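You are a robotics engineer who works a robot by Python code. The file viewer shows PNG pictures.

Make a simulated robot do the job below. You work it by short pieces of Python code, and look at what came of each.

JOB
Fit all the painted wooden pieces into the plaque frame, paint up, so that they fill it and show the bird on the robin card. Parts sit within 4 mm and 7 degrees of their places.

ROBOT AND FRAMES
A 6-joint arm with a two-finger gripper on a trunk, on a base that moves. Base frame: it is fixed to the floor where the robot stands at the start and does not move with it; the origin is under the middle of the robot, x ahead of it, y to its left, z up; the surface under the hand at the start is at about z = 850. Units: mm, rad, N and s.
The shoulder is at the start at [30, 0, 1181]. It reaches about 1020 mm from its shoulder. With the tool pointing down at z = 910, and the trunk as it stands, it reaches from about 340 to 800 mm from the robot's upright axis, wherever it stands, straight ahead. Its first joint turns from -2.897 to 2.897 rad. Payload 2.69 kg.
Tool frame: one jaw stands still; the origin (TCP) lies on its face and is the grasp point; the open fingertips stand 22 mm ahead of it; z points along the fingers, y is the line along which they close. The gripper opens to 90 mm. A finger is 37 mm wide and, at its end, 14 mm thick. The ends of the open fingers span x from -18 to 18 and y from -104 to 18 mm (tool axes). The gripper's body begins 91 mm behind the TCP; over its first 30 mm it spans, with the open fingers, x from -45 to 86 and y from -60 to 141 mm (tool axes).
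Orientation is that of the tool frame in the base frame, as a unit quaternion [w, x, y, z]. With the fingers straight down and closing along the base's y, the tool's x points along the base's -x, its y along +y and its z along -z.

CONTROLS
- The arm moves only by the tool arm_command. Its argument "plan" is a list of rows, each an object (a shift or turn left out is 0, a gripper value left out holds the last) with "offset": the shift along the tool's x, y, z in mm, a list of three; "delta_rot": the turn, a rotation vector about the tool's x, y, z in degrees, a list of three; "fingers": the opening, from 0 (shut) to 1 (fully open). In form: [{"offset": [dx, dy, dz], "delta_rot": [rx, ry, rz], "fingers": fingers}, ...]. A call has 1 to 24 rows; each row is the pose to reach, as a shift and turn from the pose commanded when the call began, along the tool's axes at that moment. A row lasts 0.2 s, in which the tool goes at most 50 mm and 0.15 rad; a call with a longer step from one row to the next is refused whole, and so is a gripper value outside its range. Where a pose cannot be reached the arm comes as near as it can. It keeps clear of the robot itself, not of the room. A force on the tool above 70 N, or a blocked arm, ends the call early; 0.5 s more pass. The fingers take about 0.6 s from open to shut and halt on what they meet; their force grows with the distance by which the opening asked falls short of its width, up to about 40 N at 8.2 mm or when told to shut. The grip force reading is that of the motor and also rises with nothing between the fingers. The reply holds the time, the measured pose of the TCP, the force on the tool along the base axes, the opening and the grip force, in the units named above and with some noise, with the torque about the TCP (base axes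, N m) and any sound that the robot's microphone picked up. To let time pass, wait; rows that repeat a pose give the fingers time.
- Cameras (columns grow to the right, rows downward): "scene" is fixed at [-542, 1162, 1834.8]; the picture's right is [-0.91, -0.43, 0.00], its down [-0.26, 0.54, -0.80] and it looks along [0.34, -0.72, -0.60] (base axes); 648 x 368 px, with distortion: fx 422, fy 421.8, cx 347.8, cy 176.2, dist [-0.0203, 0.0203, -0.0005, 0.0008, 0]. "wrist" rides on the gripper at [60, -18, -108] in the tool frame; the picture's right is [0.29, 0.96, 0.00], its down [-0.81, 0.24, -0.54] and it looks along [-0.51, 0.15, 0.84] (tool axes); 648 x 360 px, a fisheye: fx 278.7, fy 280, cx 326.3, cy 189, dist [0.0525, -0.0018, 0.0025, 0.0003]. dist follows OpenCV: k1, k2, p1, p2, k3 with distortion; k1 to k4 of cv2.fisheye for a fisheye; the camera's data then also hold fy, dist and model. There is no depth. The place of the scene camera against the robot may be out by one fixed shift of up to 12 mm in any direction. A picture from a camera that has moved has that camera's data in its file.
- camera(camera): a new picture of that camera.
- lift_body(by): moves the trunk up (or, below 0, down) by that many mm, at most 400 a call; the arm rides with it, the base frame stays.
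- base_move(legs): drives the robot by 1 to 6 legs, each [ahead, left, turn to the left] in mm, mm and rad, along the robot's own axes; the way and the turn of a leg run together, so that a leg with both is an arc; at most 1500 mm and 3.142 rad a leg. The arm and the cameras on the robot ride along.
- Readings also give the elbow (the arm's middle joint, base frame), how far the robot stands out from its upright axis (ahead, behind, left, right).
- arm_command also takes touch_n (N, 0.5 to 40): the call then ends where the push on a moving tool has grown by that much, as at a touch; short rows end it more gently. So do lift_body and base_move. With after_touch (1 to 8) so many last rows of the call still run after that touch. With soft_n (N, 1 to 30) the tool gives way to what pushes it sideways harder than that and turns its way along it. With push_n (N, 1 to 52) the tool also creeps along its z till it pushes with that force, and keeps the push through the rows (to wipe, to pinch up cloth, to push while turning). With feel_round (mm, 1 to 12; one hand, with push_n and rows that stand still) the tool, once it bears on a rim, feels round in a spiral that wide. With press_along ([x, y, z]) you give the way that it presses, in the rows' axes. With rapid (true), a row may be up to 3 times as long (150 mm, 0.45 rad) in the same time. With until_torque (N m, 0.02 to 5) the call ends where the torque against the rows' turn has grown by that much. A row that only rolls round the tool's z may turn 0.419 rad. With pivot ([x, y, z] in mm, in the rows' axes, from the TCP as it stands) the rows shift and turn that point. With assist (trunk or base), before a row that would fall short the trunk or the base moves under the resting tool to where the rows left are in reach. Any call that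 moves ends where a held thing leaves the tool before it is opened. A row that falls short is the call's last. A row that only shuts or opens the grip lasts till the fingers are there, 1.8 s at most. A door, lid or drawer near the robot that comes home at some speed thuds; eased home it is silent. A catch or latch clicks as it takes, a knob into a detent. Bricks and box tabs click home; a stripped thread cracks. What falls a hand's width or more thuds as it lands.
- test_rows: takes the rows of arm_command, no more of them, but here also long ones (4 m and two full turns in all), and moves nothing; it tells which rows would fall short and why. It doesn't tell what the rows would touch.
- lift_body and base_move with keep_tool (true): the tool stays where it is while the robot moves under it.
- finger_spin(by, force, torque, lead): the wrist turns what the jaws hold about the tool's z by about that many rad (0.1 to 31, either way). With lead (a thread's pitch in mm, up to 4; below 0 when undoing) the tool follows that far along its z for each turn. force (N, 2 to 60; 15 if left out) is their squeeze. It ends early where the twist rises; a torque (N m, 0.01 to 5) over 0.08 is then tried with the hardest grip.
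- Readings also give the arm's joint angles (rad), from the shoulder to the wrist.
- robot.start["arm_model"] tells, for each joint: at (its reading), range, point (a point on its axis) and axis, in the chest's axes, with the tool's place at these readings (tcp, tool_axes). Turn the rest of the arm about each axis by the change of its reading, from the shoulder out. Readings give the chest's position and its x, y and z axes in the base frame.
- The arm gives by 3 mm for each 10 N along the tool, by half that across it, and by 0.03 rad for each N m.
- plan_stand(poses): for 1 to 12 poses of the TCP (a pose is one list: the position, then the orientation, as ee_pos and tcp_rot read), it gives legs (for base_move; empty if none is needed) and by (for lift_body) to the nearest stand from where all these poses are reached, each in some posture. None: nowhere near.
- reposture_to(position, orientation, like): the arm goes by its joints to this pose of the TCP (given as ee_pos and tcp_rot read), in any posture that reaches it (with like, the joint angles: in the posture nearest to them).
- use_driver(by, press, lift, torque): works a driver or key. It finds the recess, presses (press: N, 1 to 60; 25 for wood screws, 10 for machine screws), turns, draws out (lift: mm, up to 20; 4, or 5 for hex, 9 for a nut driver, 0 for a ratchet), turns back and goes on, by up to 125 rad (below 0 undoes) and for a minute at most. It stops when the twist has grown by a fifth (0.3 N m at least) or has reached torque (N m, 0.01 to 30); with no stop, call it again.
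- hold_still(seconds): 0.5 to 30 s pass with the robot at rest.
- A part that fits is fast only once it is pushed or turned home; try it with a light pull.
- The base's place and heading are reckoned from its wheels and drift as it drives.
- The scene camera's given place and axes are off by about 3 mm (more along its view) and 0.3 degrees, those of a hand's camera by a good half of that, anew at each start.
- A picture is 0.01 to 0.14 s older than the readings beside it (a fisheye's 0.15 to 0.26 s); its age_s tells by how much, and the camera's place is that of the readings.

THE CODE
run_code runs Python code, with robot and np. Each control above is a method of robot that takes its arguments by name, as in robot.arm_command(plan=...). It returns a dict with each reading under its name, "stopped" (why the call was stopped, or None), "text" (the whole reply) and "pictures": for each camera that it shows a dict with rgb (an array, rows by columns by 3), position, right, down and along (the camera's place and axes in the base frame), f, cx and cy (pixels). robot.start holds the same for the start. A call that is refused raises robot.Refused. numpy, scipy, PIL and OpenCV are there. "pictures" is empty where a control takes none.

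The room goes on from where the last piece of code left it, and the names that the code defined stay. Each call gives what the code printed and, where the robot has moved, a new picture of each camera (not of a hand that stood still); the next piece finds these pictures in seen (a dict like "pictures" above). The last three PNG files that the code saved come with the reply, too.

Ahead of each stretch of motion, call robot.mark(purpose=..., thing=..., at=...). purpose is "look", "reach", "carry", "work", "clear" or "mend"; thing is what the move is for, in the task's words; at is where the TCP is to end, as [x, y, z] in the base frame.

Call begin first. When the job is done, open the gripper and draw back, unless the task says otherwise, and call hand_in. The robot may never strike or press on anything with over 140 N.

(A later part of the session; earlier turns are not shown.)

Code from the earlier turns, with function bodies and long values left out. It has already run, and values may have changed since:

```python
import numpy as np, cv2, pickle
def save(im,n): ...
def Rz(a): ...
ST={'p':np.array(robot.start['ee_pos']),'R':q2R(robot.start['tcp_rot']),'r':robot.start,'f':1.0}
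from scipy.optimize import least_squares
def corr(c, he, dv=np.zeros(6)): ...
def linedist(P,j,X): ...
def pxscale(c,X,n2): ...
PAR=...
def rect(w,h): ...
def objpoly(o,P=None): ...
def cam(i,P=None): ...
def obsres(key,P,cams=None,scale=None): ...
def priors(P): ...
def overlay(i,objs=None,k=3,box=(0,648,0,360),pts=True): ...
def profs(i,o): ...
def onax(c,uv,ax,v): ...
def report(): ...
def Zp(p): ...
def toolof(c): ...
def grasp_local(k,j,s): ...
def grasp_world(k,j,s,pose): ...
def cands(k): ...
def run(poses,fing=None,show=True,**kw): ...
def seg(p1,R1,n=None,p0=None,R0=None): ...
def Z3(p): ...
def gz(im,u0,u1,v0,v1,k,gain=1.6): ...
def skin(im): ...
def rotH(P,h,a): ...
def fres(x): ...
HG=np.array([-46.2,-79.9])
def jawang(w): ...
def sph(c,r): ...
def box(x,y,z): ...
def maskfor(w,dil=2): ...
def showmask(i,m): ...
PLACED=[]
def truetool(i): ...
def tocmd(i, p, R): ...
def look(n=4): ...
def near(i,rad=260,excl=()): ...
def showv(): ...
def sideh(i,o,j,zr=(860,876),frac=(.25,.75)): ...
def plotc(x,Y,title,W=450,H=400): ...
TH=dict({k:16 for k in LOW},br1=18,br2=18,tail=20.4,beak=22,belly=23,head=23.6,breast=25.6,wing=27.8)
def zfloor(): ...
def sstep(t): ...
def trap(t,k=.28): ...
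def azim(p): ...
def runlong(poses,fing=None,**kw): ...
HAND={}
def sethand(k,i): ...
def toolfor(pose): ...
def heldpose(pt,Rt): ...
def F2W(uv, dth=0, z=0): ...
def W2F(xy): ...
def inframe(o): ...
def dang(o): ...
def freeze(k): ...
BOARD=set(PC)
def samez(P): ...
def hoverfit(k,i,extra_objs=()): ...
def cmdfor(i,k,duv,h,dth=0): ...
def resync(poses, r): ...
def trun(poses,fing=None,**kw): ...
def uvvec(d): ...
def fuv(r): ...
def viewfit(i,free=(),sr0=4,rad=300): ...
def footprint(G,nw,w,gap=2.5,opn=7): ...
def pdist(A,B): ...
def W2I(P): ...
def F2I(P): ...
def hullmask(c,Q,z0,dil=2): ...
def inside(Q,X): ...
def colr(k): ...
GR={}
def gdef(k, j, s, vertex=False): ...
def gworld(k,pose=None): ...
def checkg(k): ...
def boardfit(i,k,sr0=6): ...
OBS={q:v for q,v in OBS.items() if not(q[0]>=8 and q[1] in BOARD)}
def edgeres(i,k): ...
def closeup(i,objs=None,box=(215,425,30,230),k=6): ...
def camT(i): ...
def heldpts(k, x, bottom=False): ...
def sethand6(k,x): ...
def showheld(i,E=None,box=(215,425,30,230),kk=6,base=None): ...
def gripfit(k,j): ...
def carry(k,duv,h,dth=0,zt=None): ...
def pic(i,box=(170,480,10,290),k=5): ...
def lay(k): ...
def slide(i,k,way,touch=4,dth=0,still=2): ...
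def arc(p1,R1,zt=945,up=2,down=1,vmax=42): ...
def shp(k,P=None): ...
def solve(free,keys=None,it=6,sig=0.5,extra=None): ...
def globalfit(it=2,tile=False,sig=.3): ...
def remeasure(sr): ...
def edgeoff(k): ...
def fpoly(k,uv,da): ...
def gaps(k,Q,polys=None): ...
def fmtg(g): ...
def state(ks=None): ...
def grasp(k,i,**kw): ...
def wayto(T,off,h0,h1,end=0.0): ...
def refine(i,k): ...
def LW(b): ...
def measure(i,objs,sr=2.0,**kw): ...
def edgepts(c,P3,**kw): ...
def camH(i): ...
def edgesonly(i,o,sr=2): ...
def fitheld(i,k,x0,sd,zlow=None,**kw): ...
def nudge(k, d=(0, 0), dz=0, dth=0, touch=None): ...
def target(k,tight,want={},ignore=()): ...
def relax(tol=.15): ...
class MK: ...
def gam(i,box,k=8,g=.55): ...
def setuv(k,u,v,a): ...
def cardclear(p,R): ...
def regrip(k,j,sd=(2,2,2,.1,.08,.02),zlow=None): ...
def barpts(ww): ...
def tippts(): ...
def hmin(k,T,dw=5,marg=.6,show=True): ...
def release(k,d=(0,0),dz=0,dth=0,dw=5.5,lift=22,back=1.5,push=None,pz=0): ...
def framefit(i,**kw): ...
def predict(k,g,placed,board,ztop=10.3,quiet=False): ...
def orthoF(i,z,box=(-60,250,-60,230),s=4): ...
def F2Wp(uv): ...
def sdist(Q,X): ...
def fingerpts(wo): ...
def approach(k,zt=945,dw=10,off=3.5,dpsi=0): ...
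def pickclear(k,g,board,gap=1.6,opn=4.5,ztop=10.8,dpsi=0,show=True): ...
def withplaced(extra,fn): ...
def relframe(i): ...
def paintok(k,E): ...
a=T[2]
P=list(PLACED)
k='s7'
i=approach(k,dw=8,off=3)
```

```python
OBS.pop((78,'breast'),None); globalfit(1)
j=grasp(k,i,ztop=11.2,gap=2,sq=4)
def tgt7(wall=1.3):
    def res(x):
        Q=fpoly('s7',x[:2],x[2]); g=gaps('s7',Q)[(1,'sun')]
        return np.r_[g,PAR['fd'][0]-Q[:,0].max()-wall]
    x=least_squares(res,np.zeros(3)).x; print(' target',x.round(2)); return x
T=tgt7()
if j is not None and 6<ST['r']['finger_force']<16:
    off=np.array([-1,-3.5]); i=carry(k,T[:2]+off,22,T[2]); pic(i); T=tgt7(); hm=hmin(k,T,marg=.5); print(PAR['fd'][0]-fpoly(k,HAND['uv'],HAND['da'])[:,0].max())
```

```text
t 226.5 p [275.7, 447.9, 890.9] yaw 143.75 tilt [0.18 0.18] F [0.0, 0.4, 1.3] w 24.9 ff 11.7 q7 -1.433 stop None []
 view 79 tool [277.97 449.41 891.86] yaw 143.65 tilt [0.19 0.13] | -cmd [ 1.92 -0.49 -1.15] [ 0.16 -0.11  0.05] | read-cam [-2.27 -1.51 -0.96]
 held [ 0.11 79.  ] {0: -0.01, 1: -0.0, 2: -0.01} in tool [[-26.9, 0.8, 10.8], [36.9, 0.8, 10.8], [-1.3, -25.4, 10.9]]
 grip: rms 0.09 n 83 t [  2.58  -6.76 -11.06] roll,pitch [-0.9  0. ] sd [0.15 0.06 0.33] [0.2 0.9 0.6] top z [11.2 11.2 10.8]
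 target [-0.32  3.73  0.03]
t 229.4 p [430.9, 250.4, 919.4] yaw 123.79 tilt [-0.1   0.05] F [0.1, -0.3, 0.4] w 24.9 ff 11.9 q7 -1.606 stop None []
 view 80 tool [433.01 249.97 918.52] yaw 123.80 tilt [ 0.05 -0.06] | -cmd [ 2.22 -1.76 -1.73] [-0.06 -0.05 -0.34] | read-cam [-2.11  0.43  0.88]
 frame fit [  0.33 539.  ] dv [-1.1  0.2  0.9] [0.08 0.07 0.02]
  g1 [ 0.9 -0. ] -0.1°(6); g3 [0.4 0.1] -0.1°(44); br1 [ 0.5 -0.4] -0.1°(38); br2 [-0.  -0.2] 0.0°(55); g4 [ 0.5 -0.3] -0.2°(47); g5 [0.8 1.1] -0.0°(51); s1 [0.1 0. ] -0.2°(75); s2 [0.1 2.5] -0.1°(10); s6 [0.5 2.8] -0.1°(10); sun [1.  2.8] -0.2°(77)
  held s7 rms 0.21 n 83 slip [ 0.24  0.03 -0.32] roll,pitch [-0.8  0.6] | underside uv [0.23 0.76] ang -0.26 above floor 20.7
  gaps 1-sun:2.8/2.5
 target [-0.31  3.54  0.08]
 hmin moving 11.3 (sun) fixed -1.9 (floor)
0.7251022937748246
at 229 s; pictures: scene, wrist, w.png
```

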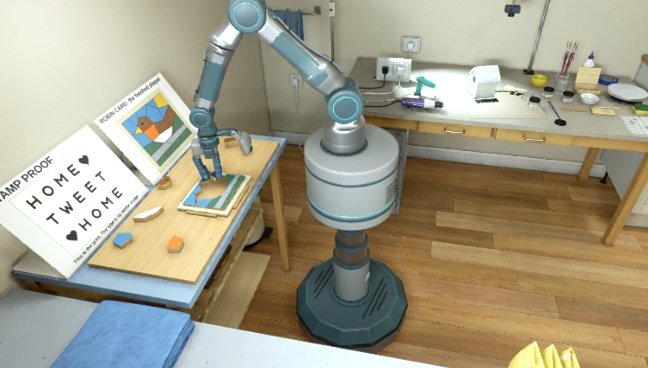

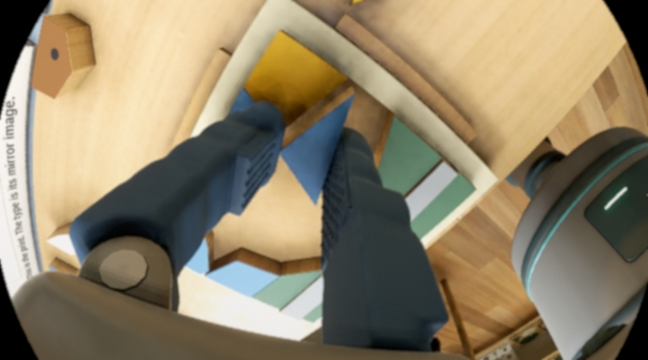

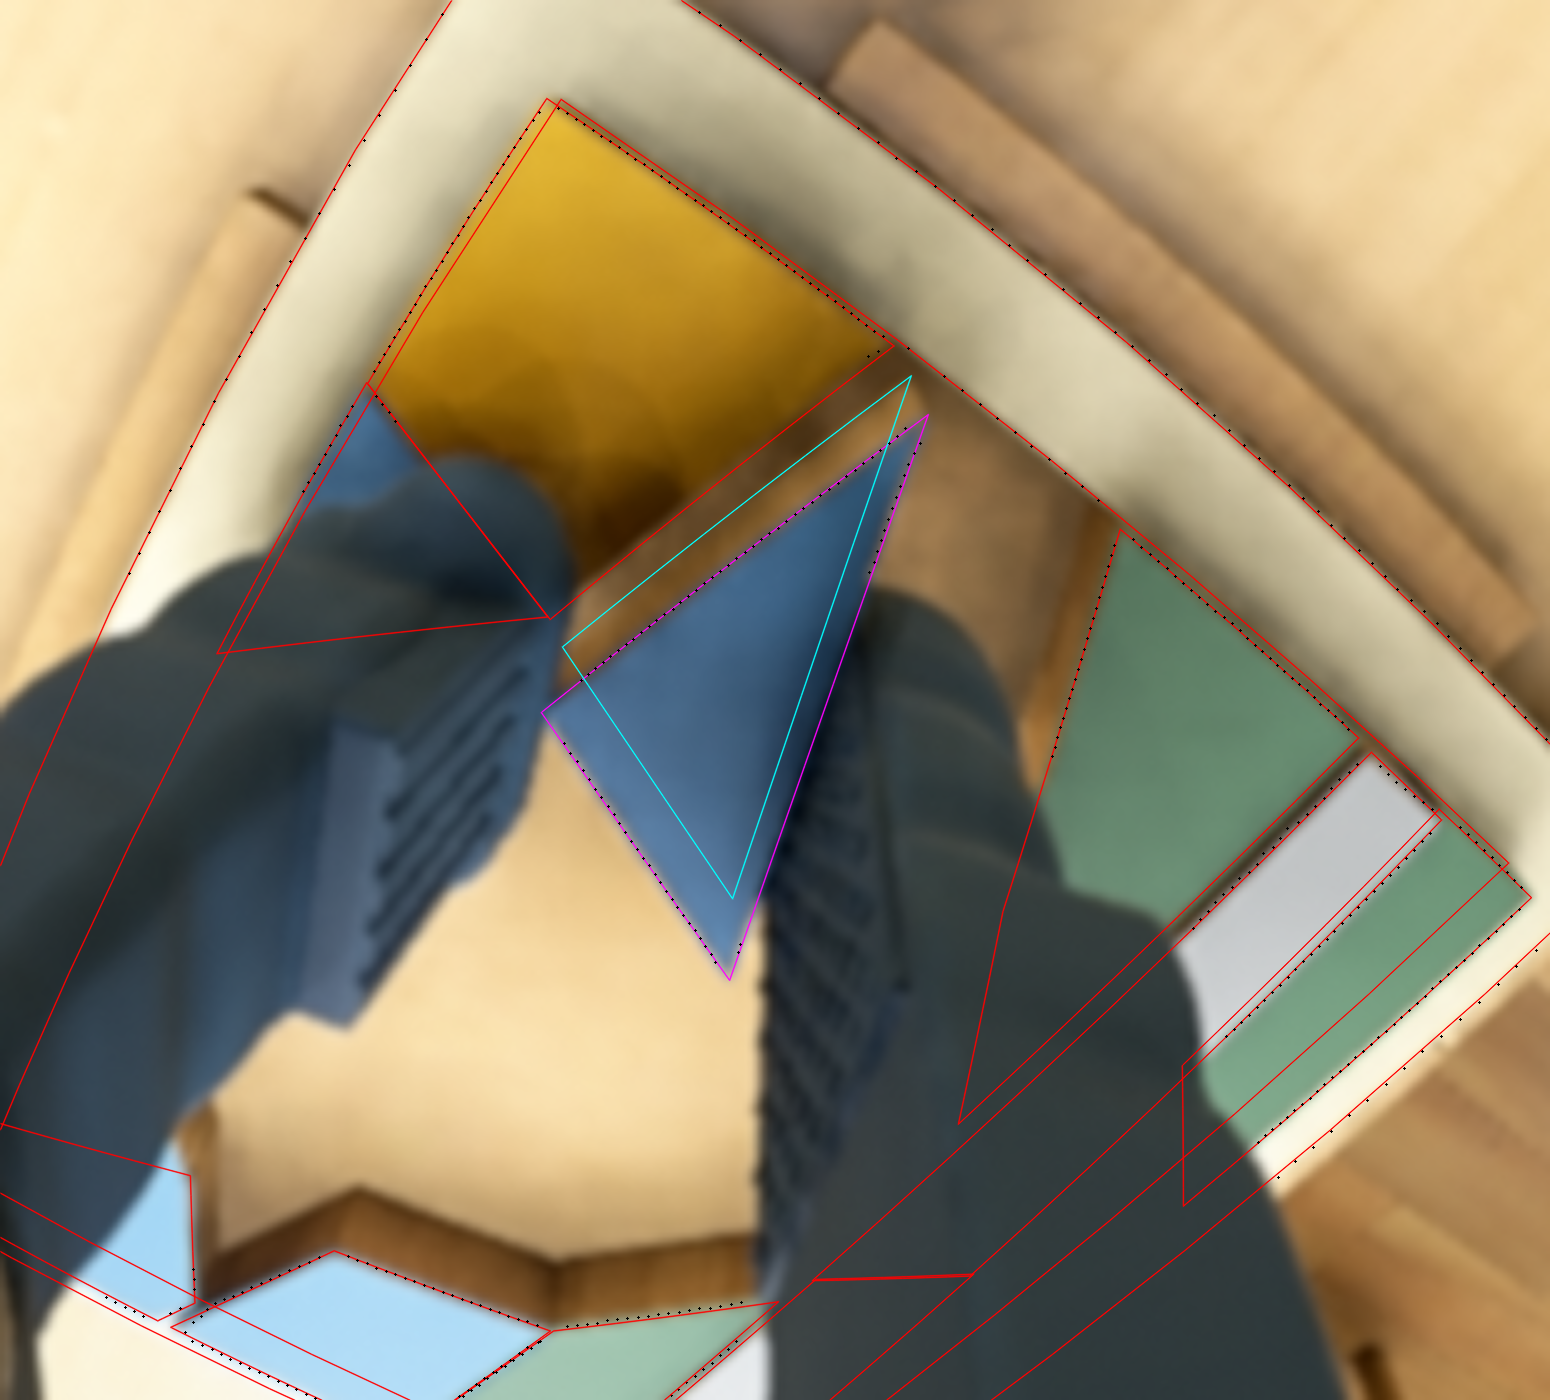

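```python
T=tgt7(1.8)+[0,.2,0]
i=slide(i,k,wayto(T,[.3,-2.8],20.7,hm+.4,0),still=1); pic(i); print(PAR['fd'][0]-fpoly(k,HAND['uv'],HAND['da'])[:,0].max())
```

```text
target [-0.81  3.67  0.08]
t 231.4 p [432.1, 251.4, 910.8] yaw 124.31 tilt [ 0. -0.] F [-0.4, 0.5, -0.3] w 24.9 ff 11.5 q7 -1.614 stop None []
  F uvz [-0.58 -0.27 -0.3 ] T [-0.03, -0.01, 0.02]
 view 81 tool [433.38 250.98 910.4 ] yaw 124.44 tilt [-0.11 -0.15] | -cmd [-0.21 -2.49 -1.29] [-0.13  0.13 -0.05] | read-cam [-1.28  0.42  0.4 ]
 frame fit [  0.37 546.  ] dv [ 0.3 -0.2  0.2] [ 0.08  0.05 -0.09]
  g1 [ 0.9 -0. ] -0.1°(5); g3 [0.4 0.1] -0.1°(44); br1 [ 0.5 -0.4] -0.1°(39); br2 [-0.  -0.2] 0.0°(59); g4 [ 0.5 -0.3] -0.2°(47); g5 [0.8 1.3] -0.0°(54); s1 [0.1 0. ] -0.2°(69); s2 [0.1 2.5] -0.1°(15); s6 [0.5 2.8] -0.1°(7); sun [1.  2.8] -0.2°(78)
  held s7 rms 0.13 n 83 slip [-0.05 -0.05  0.13] roll,pitch [-0.7  0.8] | underside uv [0.13 2.78] ang 0.24 above floor 11.9
  gaps 1-sun:0.6/0.7
0.8736971076713758
at 231 s; pictures: scene, wrist, w.png
```

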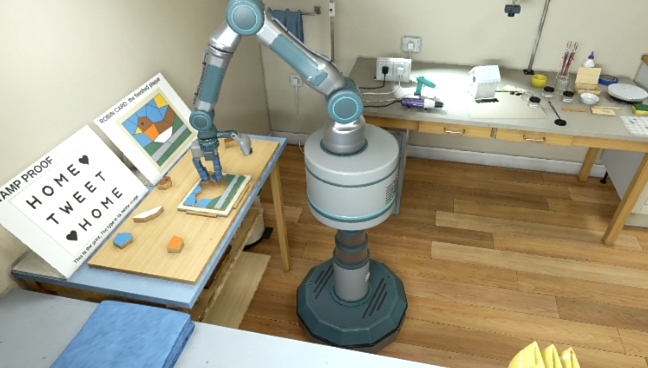

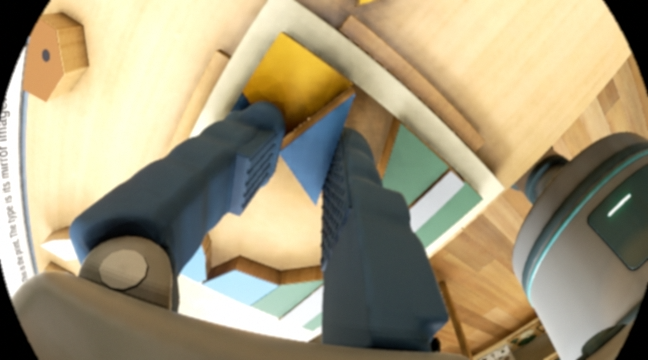

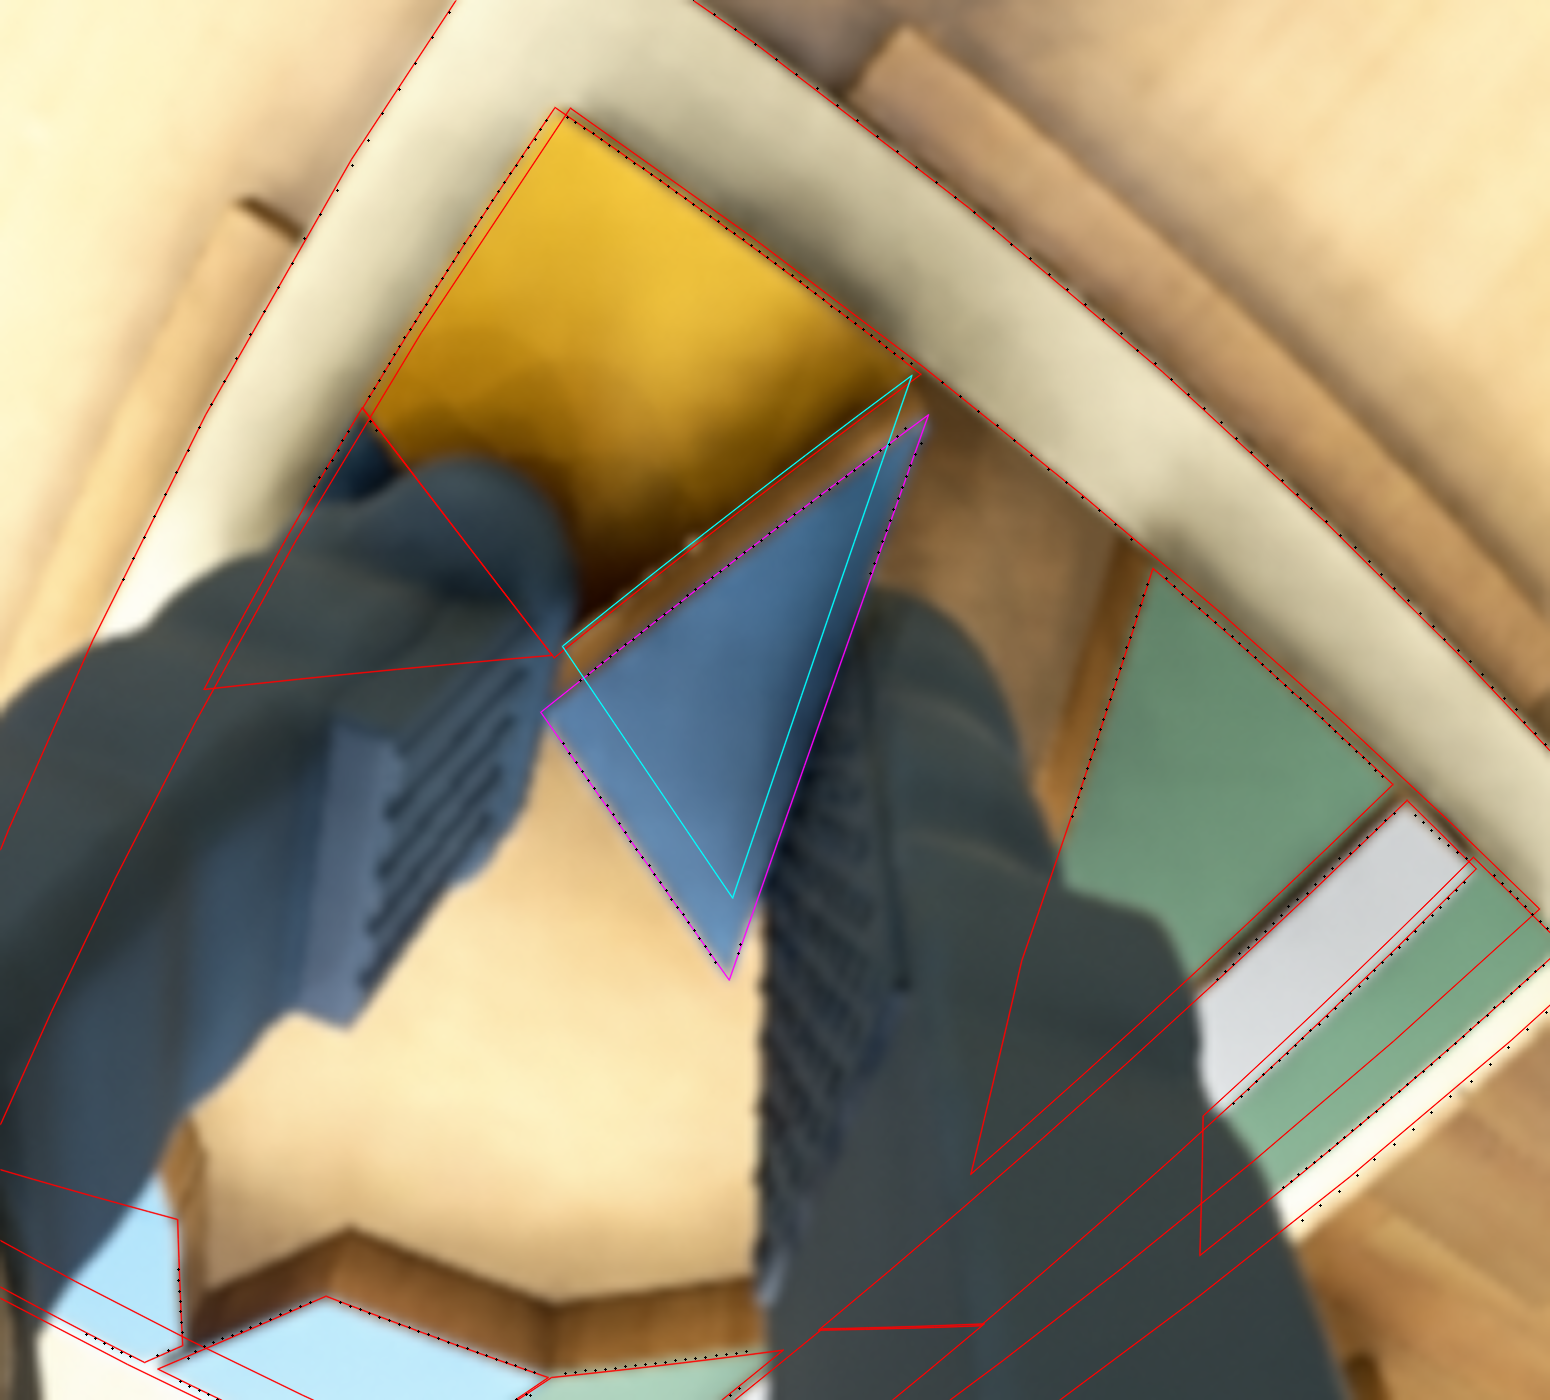

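```python
i=release(k,(-.9,.6),push=(.5,1.8)); pic(i); state(['sun','s7']); print(PAR['fd'][0]-inframe('s7')[:,0].max())
```

```text
t 233.3 p [435.4, 252.1, 911.3] yaw 124.31 tilt [-0.05 -0.1 ] F [-0.2, 0.1, 1.0] w 29.8 ff 0.0 q7 -1.616 stop None []
  F uvz [-0.15 -0.17  1.  ]
t 234.6 p [432.7, 252.4, 933.9] yaw 124.31 tilt [-0.05 -0.1 ] F [1.0, -1.0, -0.3] w 29.8 ff 0.0 q7 -1.613 stop None []
 view 82 tool [435.61 251.36 932.5 ] yaw 124.40 tilt [-0.06 -0.23] | -cmd [ 1.03 -2.25 -1.19] [-0.22  0.08 -0.08] | read-cam [-2.91  1.04  1.4 ]
 frame fit [  0.31 585.  ] dv [-1.3 -0.  -0.6] [ 0.16 -0.03 -0.09]
  g1 [ 0.9 -0. ] -0.1°(4); g3 [0.4 0.1] -0.1°(44); br1 [ 0.5 -0.4] -0.1°(43); br2 [-0.  -0.2] 0.0°(37); g4 [ 0.5 -0.3] -0.2°(45); g5 [0.8 1.1] -0.0°(49); s1 [0.1 0. ] -0.2°(73); s2 [0.1 2.5] -0.1°(13); s6 [0.5 2.8] -0.1°(8); sun [1.1 3. ] -0.2°(107); s7 [-1.   5.9] 0.3°(42)
 frame fit [  0.31 590.  ] dv [-1.   0.2 -0.5] [ 0.11  0.03 -0.06]
  g1 [ 0.9 -0. ] -0.1°(4); g3 [0.4 0.1] -0.1°(44); br1 [ 0.5 -0.4] -0.1°(43); br2 [-0.  -0.2] 0.0°(42); g4 [ 0.5 -0.3] -0.2°(45); g5 [0.8 1.2] 0.0°(49); s1 [0.1 0. ] -0.2°(73); s2 [0.1 2.5] -0.1°(13); s6 [0.5 2.9] -0.1°(8); sun [1.  3.1] -0.2°(105); s7 [-1.1  6. ] 0.3°(44)
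   sun [1.  3.1] -0.2° 0-s7:-1.8/-2.0 1-wall:-0.3/-0.3 2-wall:-0.4/-0.2 3-s6:0.7/0.7
   s7 [-1.1  6. ] 0.3° 1-sun:-2.0/-1.8
2.0850640094322443
at 235 s; pictures: scene, wrist, w.png
```

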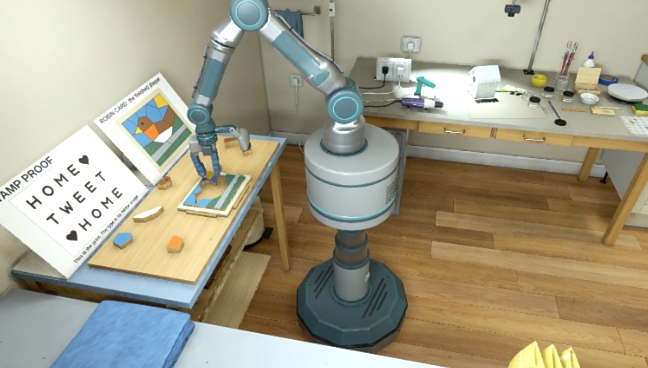

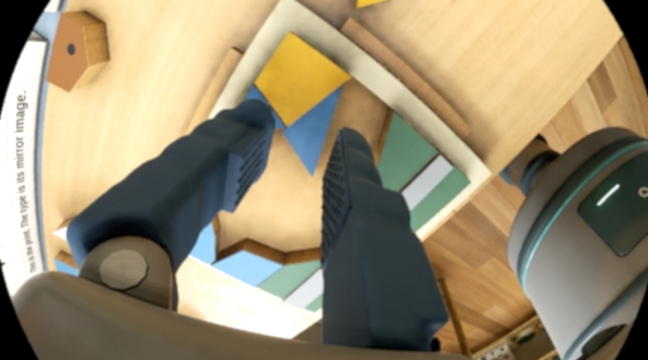

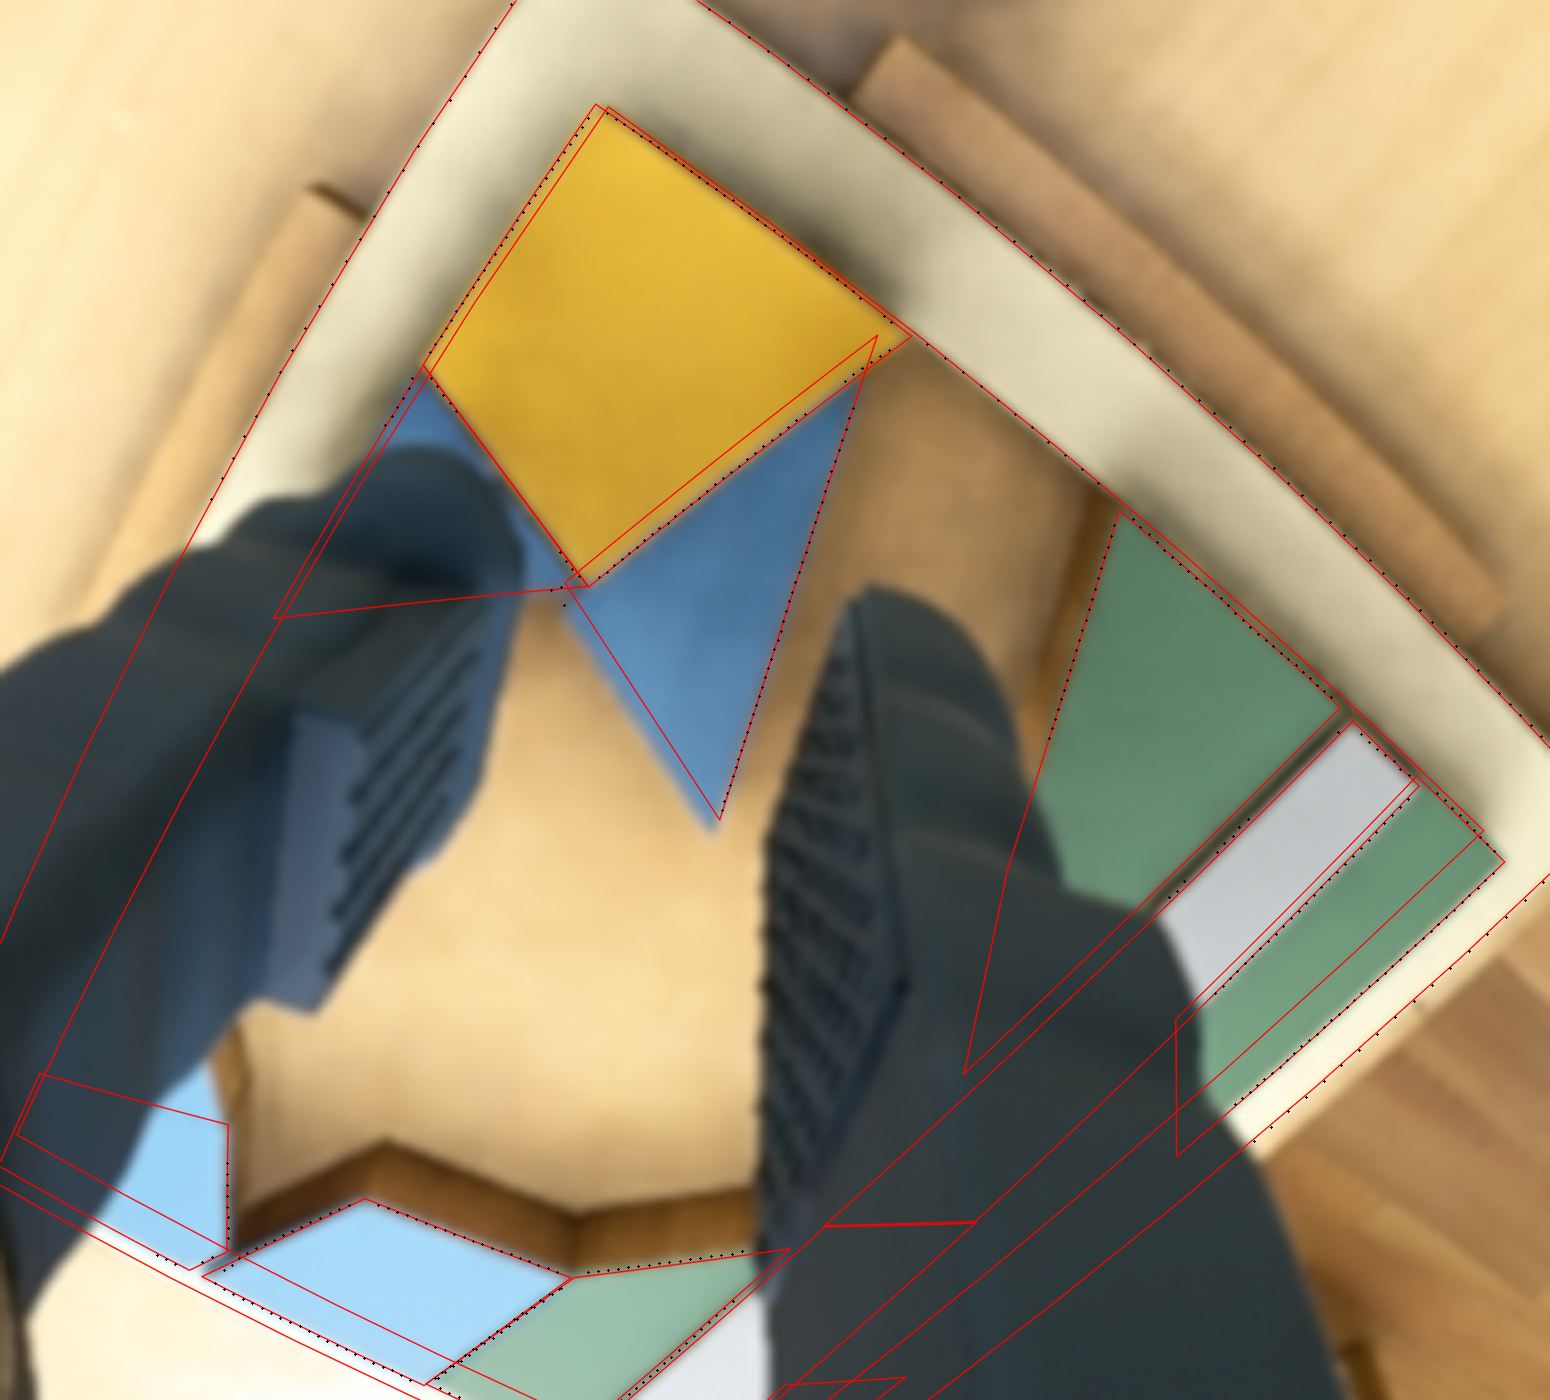

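```python
setuv('s7',-3,5,.3); framefit(i,psd=(1,1,.01),free=['s7']); framefit(i,psd=(1,1,.01),free=['s7']); state(['s7']); save(overlay(i,['s7','sun'],k=7,box=(230,400,20,200)),'w2.png')
k='tail'; GR[k]=(3,12)
i=approach(k,dw=5.5,off=2.5,dpsi=-2); refine(i,k); save(overlay(i),'w.png')
for dp in(0,-2,-4): pickclear(k,GR[k],BOARD,gap=2.5,opn=ST['r']['width']-gworld(k)[3]-2.5,dpsi=dp)
```

```text
frame fit [  0.3 615. ] dv [-1.   0.2 -0.5] [ 0.11  0.04 -0.06]
  g1 [ 0.9 -0. ] -0.1°(4); g3 [0.4 0.1] -0.1°(44); br1 [ 0.5 -0.4] -0.1°(43); br2 [-0.  -0.2] 0.0°(42); g4 [ 0.5 -0.3] -0.2°(45); g5 [0.8 1.2] 0.0°(49); s1 [0.1 0. ] -0.2°(73); s2 [0.1 2.5] -0.1°(13); s6 [0.5 2.9] -0.1°(7); sun [1.  3.1] -0.2°(106); s7 [-4.  5.] 0.3°(69)
 frame fit [  0.3 614. ] dv [-1.   0.2 -0.5] [ 0.11  0.03 -0.06]
  g1 [ 0.9 -0. ] -0.1°(4); g3 [0.4 0.1] -0.1°(44); br1 [ 0.5 -0.4] -0.1°(43); br2 [-0.  -0.2] 0.0°(42); g4 [ 0.5 -0.3] -0.2°(45); g5 [0.8 1.2] 0.0°(49); s1 [0.1 0. ] -0.2°(73); s2 [0.1 2.5] -0.1°(13); s6 [0.5 2.9] -0.1°(7); sun [1.  3.1] -0.2°(106); s7 [-4.  5.] 0.3°(68)
   s7 [-4.  5.] 0.3° 1-sun:-0.2/-0.1
t 237.7 p [442.3, 50.9, 924.6] yaw 56.82 tilt [-0.26 -0.01] F [0.0, 0.6, -1.1] w 70.0 ff 0.2 q7 -0.873 stop None []
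 view 83 tool [442.37  48.82 924.84] yaw 56.76 tilt [-0.23  0.  ] | -cmd [-0.97 -4.41 -0.25] [ 0.    0.23 -0.25] | read-cam [-0.07  2.08 -0.24]
 fit [   0.39 1980.  ] tail pts 139 edge res mm {0: -0.04, 1: 0.03, 2: -0.02, 3: 0.0} moved [-0.19  0.07  0.05] dv [ 0.1  0.5 -0.1]
 in tool [[17.0, -1.8, 39.5], [15.0, -52.0, 39.3], [-12.2, -64.9, 39.2], [-15.8, -0.4, 39.4]]
 global [   0.23 8653.  ] fd [189.98 152.06 220.65 183.03] tail {0: -0.01, 1: 0.0, 2: -0.02, 3: -0.01} top 20.3 edge off [[0.1, -0.2], [-0.4, 0.4], [0.2, -0.2], [-0.2, 0.3]]
tail (3, 12) 0 w 64.1 q7 -52 moving [('wing', 3.4), ('beak', 142.5)] fixed [('wing', 92.9), ('beak', 103.0)]
tail (3, 12) -2 w 64.3 q7 -50 moving [('wing', 3.8), ('beak', 144.7)] fixed [('wing', 93.4), ('beak', 102.4)]
tail (3, 12) -4 w 64.4 q7 -48 moving [('wing', 4.1), ('beak', 146.7)] fixed [('wing', 93.9), ('beak', 101.7)]
at 238 s; pictures: scene, wrist, w2.png, w.png
```

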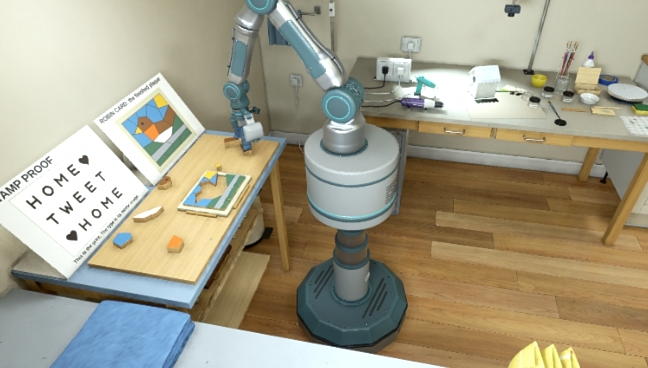

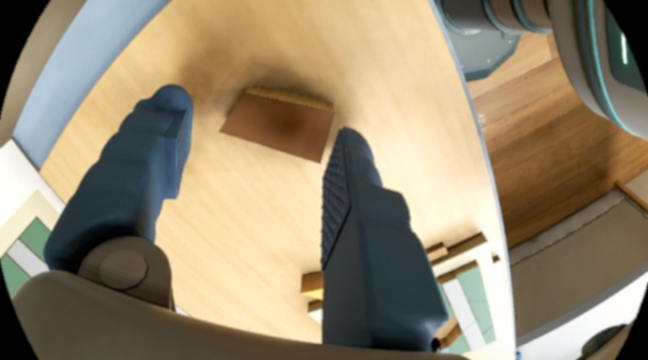

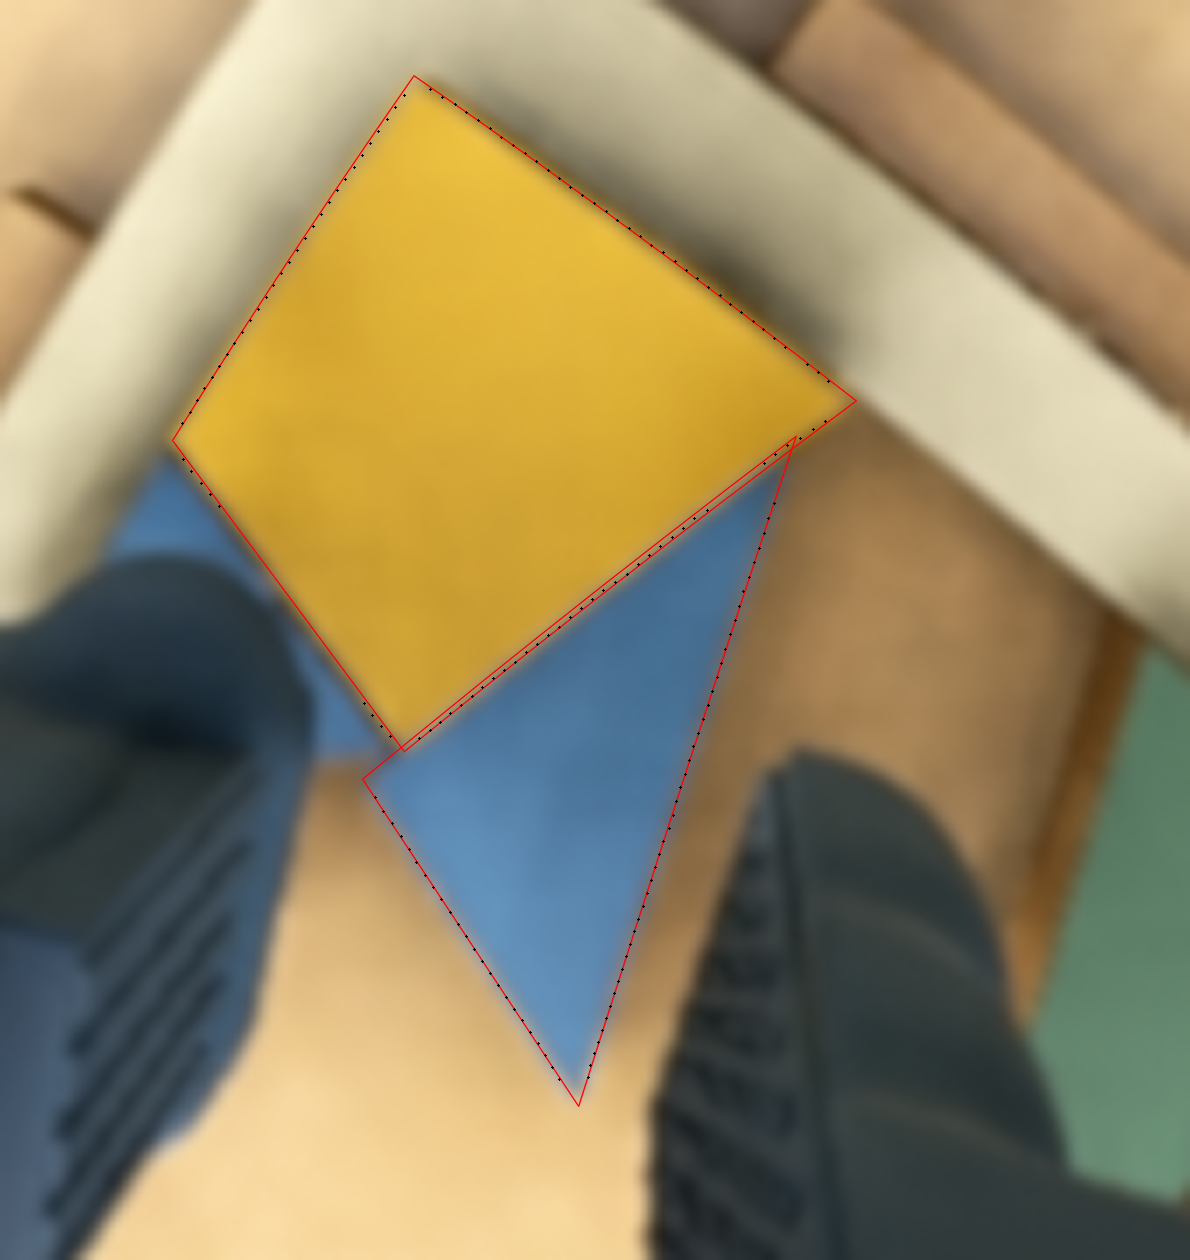

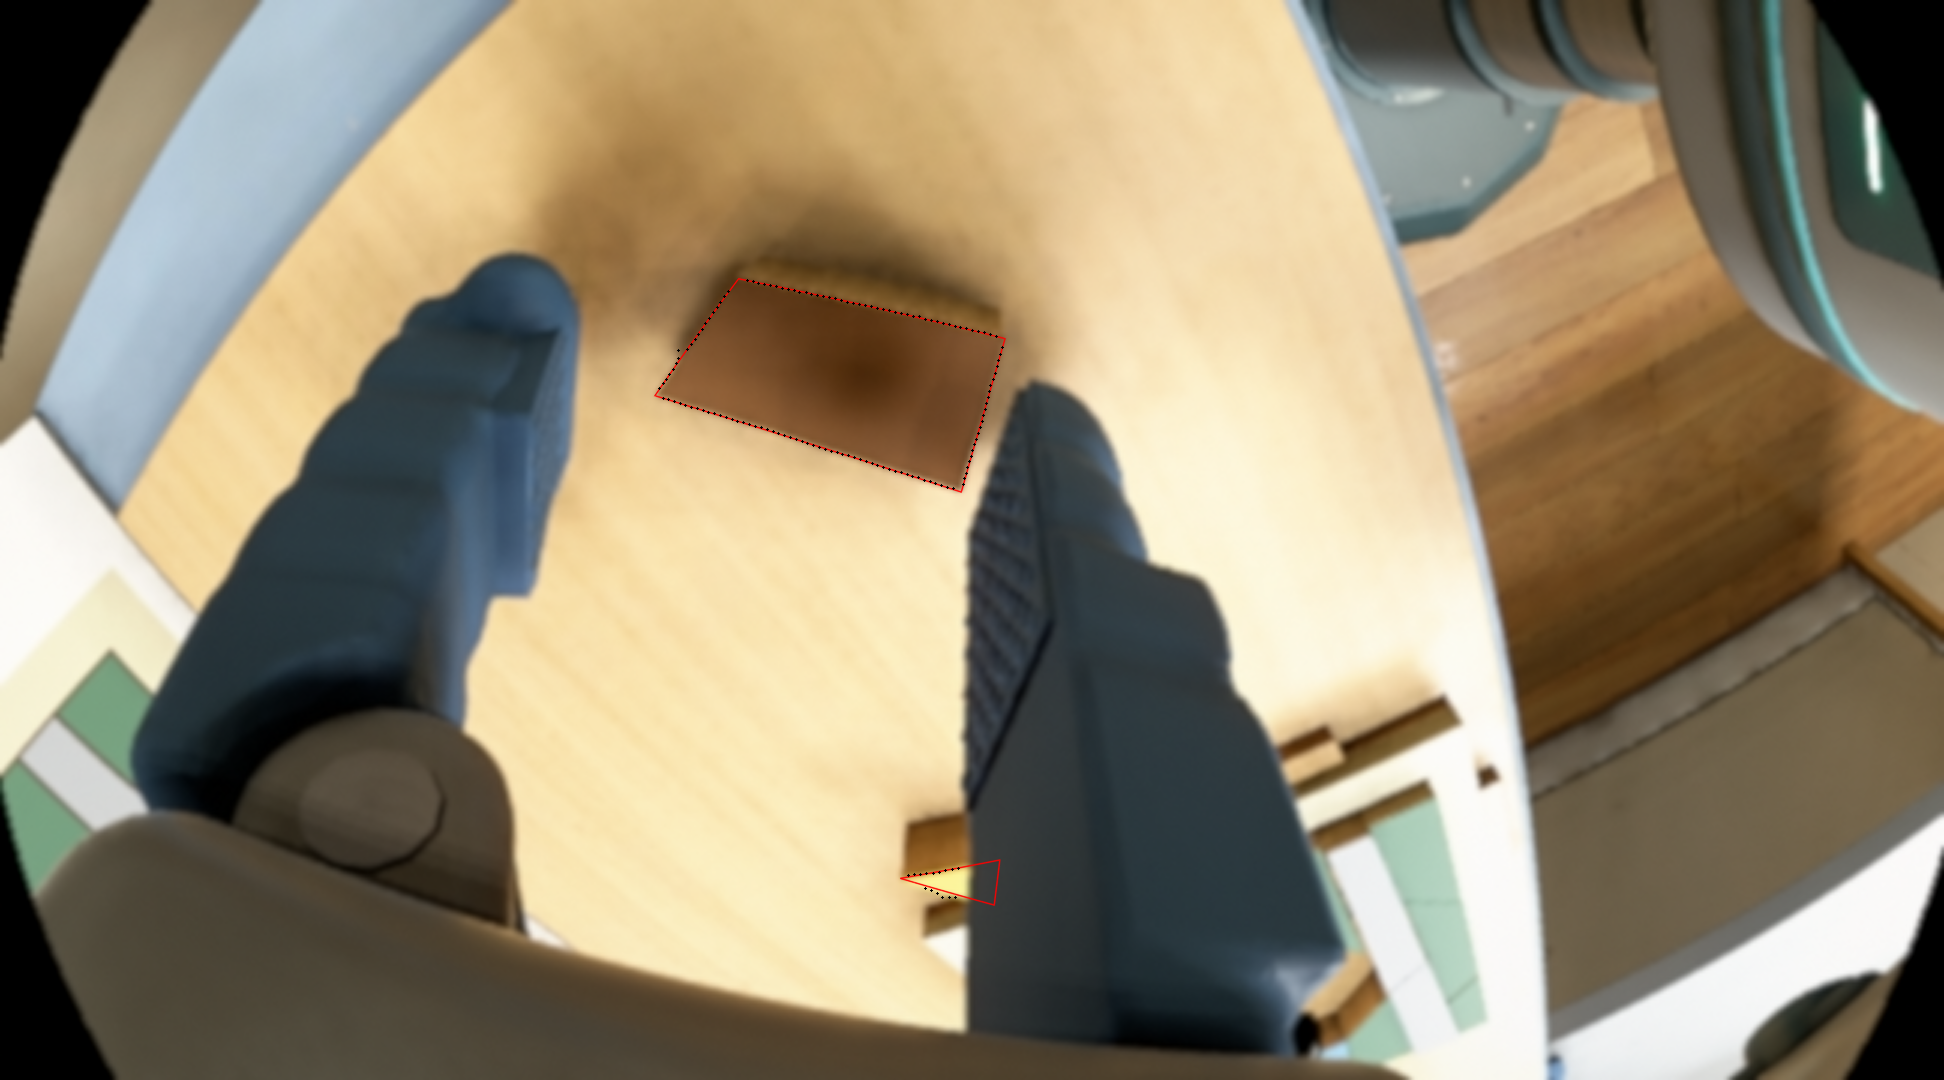

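```python
OBS.pop((83,'beak'),None); TH['tail']=20.2; GR[k]=(3,11)
print([ (w,rotH(np.array([0,-45.5,11.2]),HG,jawang(w)).round(1).tolist()) for w in(25,36,54,58,64,70)])
pickclear(k,GR[k],BOARD,gap=2.5,opn=ST['r']['width']-gworld(k)[3]-2.5,dpsi=-1,ztop=6.6)
j=grasp(k,i,ztop=6.7,gap=2.5,sq=4,dpsi=-1)
```

```text
[(25, [0.0, -34.3, 10.4]), (36, [0.0, -45.4, 11.2]), (54, [0.0, -63.8, 9.5]), (58, [0.0, -67.8, 8.6]), (64, [0.0, -73.7, 7.0]), (70, [0.0, -79.5, 4.9])]
tail (3, 11) -1 w 64.2 q7 -51 moving [('wing', 3.5), ('beak', 142.0)] fixed [('wing', 93.2), ('beak', 101.5)]
t 240.2 p [444.5, 55.1, 891.6] yaw 57.90 tilt [0.04 0.16] F [0.1, -0.4, 0.4] w 62.7 ff 12.1 q7 -0.887 stop None []
 view 84 tool [444.77  54.69 891.09] yaw 57.87 tilt [0.   0.08] | -cmd [ 0.3  -3.36 -1.33] [ 0.01  0.24 -0.2 ] | read-cam [-0.27  0.41  0.51]
 held [  0.19 112.  ] {0: -0.0, 1: 0.01, 2: -0.01, 3: 0.25} in tool [[24.4, -0.3, 6.3], [22.7, -50.7, 6.2], [-4.2, -63.7, 6.3], [-8.6, 0.5, 6.3]]
 grip: rms 0.26 n 114 t [ -9.18 -23.43  -5.63] roll,pitch [0.6 0.7] sd [0.17 0.11 0.45] [0.2 0.6 0.4] top z [5.2 5.8 6.2 5.6]
at 240 s; pictures: scene, wrist, w.png
```

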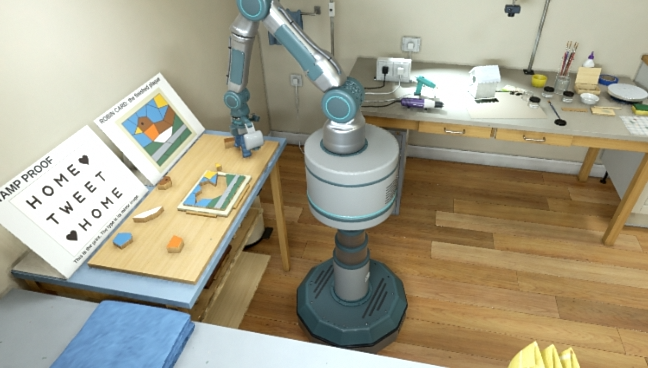

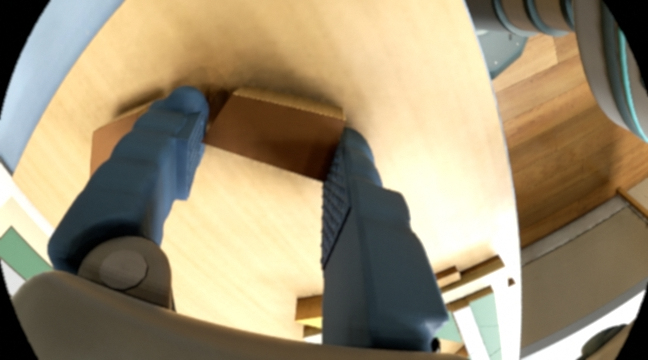

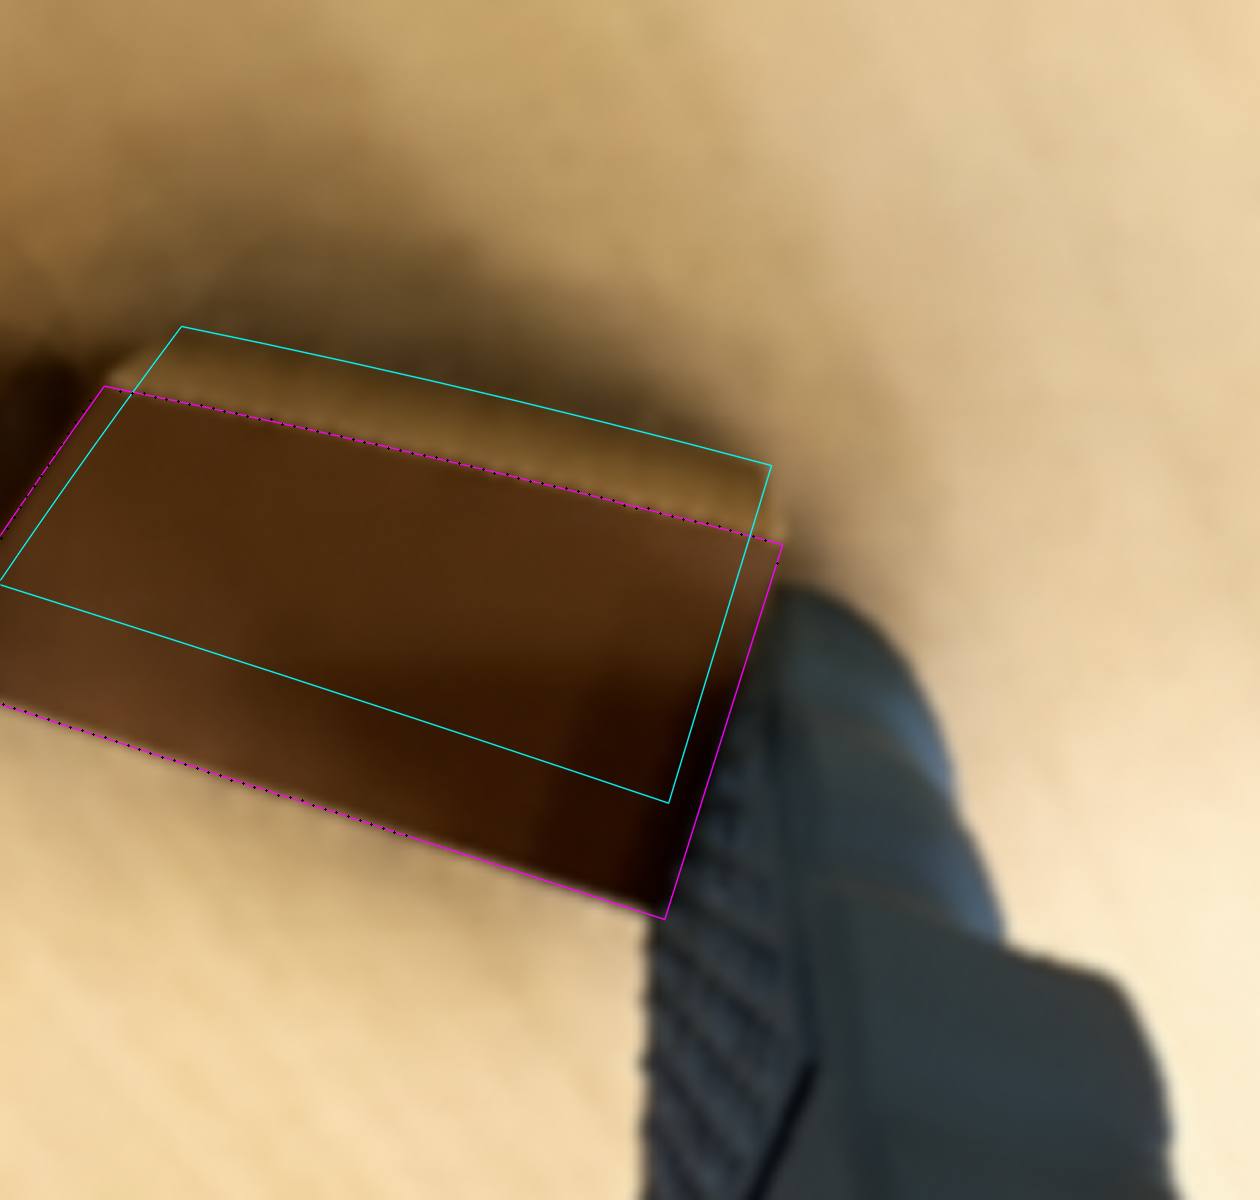

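```python
keep=PAR['p_g5'].copy(); setuv('g5',.8,-.2,0); T=target(k,[0,1],ignore=['s7']); PAR['p_g5']=keep
i=carry(k,T[:2]+[-4.5,1],21,T[2]); pic(i,box=(170,480,10,290))
for d in[(0,0),(-1,0),(-2,.5),(-3,.5),(-4.5,.5),(-4.5,1.5)]:
    print(d,fmtg(gaps(k,fpoly(k,T[:2]+d,T[2])))); hmin(k,T+[*d,0])
```

```text
target tail [ 0.6  -0.24  0.44] 0-g5:-0.0/0.3 1-wall:0.6/-0.1 2-s7:6.4/6.9
t 243.0 p [406.4, 269.9, 916.2] yaw 38.54 tilt [ 0.29 -0.14] F [1.5, 0.3, 0.5] w 62.7 ff 11.9 q7 -0.04 stop None []
 view 85 tool [407.19 269.32 915.87] yaw 38.41 tilt [ 0.11 -0.12] | -cmd [-1.8  -1.09 -2.63] [-0.12 -0.11  0.  ] | read-cam [-0.79  0.58  0.33]
 frame fit [  0.32 853.  ] dv [-0.8  0.4  1.2] [-0.15  0.01 -0.05]
  g1 [ 0.9 -0. ] -0.1°(36); g3 [0.4 0.1] -0.1°(36); g2 [ 0.6 -0. ] 0.0°(48); br1 [ 0.5 -0.4] -0.1°(111); br2 [-0.  -0.2] 0.0°(192); g4 [ 0.5 -0.3] -0.2°(56); g5 [1.  1.4] -0.1°(62); s1 [0.  0.1] -0.2°(49); s4 [-1.2  2.2] 0.4°(45); s6 [0.5 2.8] -0.1°(43); sun [0.8 2.9] -0.2°(54); s7 [-4.  5.] 0.3°(17)
  held tail rms 0.30 n 106 slip [-0.09 -0.85  0.19] roll,pitch [0.1 1.6] | underside uv [-2.42 -1.98] ang 0.22 above floor 19.9
  gaps 0-g5:-1.5/-1.3 1-wall:3.6/2.9 2-s7:7.1/7.4
(0, 0) 0-g5:-1.4/-0.9 1-wall:0.6/-0.1 2-s7:6.4/6.9
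 hmin moving 9.1 (sun) fixed -0.3 (floor)
(-1, 0) 0-g5:-0.9/-0.5 1-wall:1.6/0.9 2-s7:6.0/6.5
 hmin moving 9.3 (sun) fixed -0.3 (floor)
(-2, 0.5) 0-g5:-0.0/0.4 1-wall:2.6/1.9 2-s7:5.2/5.7
 hmin moving 9.3 (sun) fixed -0.3 (floor)
(-3, 0.5) 0-g5:0.4/0.9 1-wall:3.6/2.9 2-s7:4.9/5.4
 hmin moving 9.3 (sun) fixed -0.3 (floor)
(-4.5, 0.5) 0-g5:1.1/1.5 1-wall:5.1/4.4 2-s7:4.3/4.8
 hmin moving 9.3 (sun) fixed -0.3 (floor)
(-4.5, 1.5) 0-g5:2.0/2.4 1-wall:5.1/4.4 2-s7:3.4/3.9
 hmin moving 9.3 (sun) fixed -0.3 (floor)
at 243 s; pictures: scene, wrist, w.png
```

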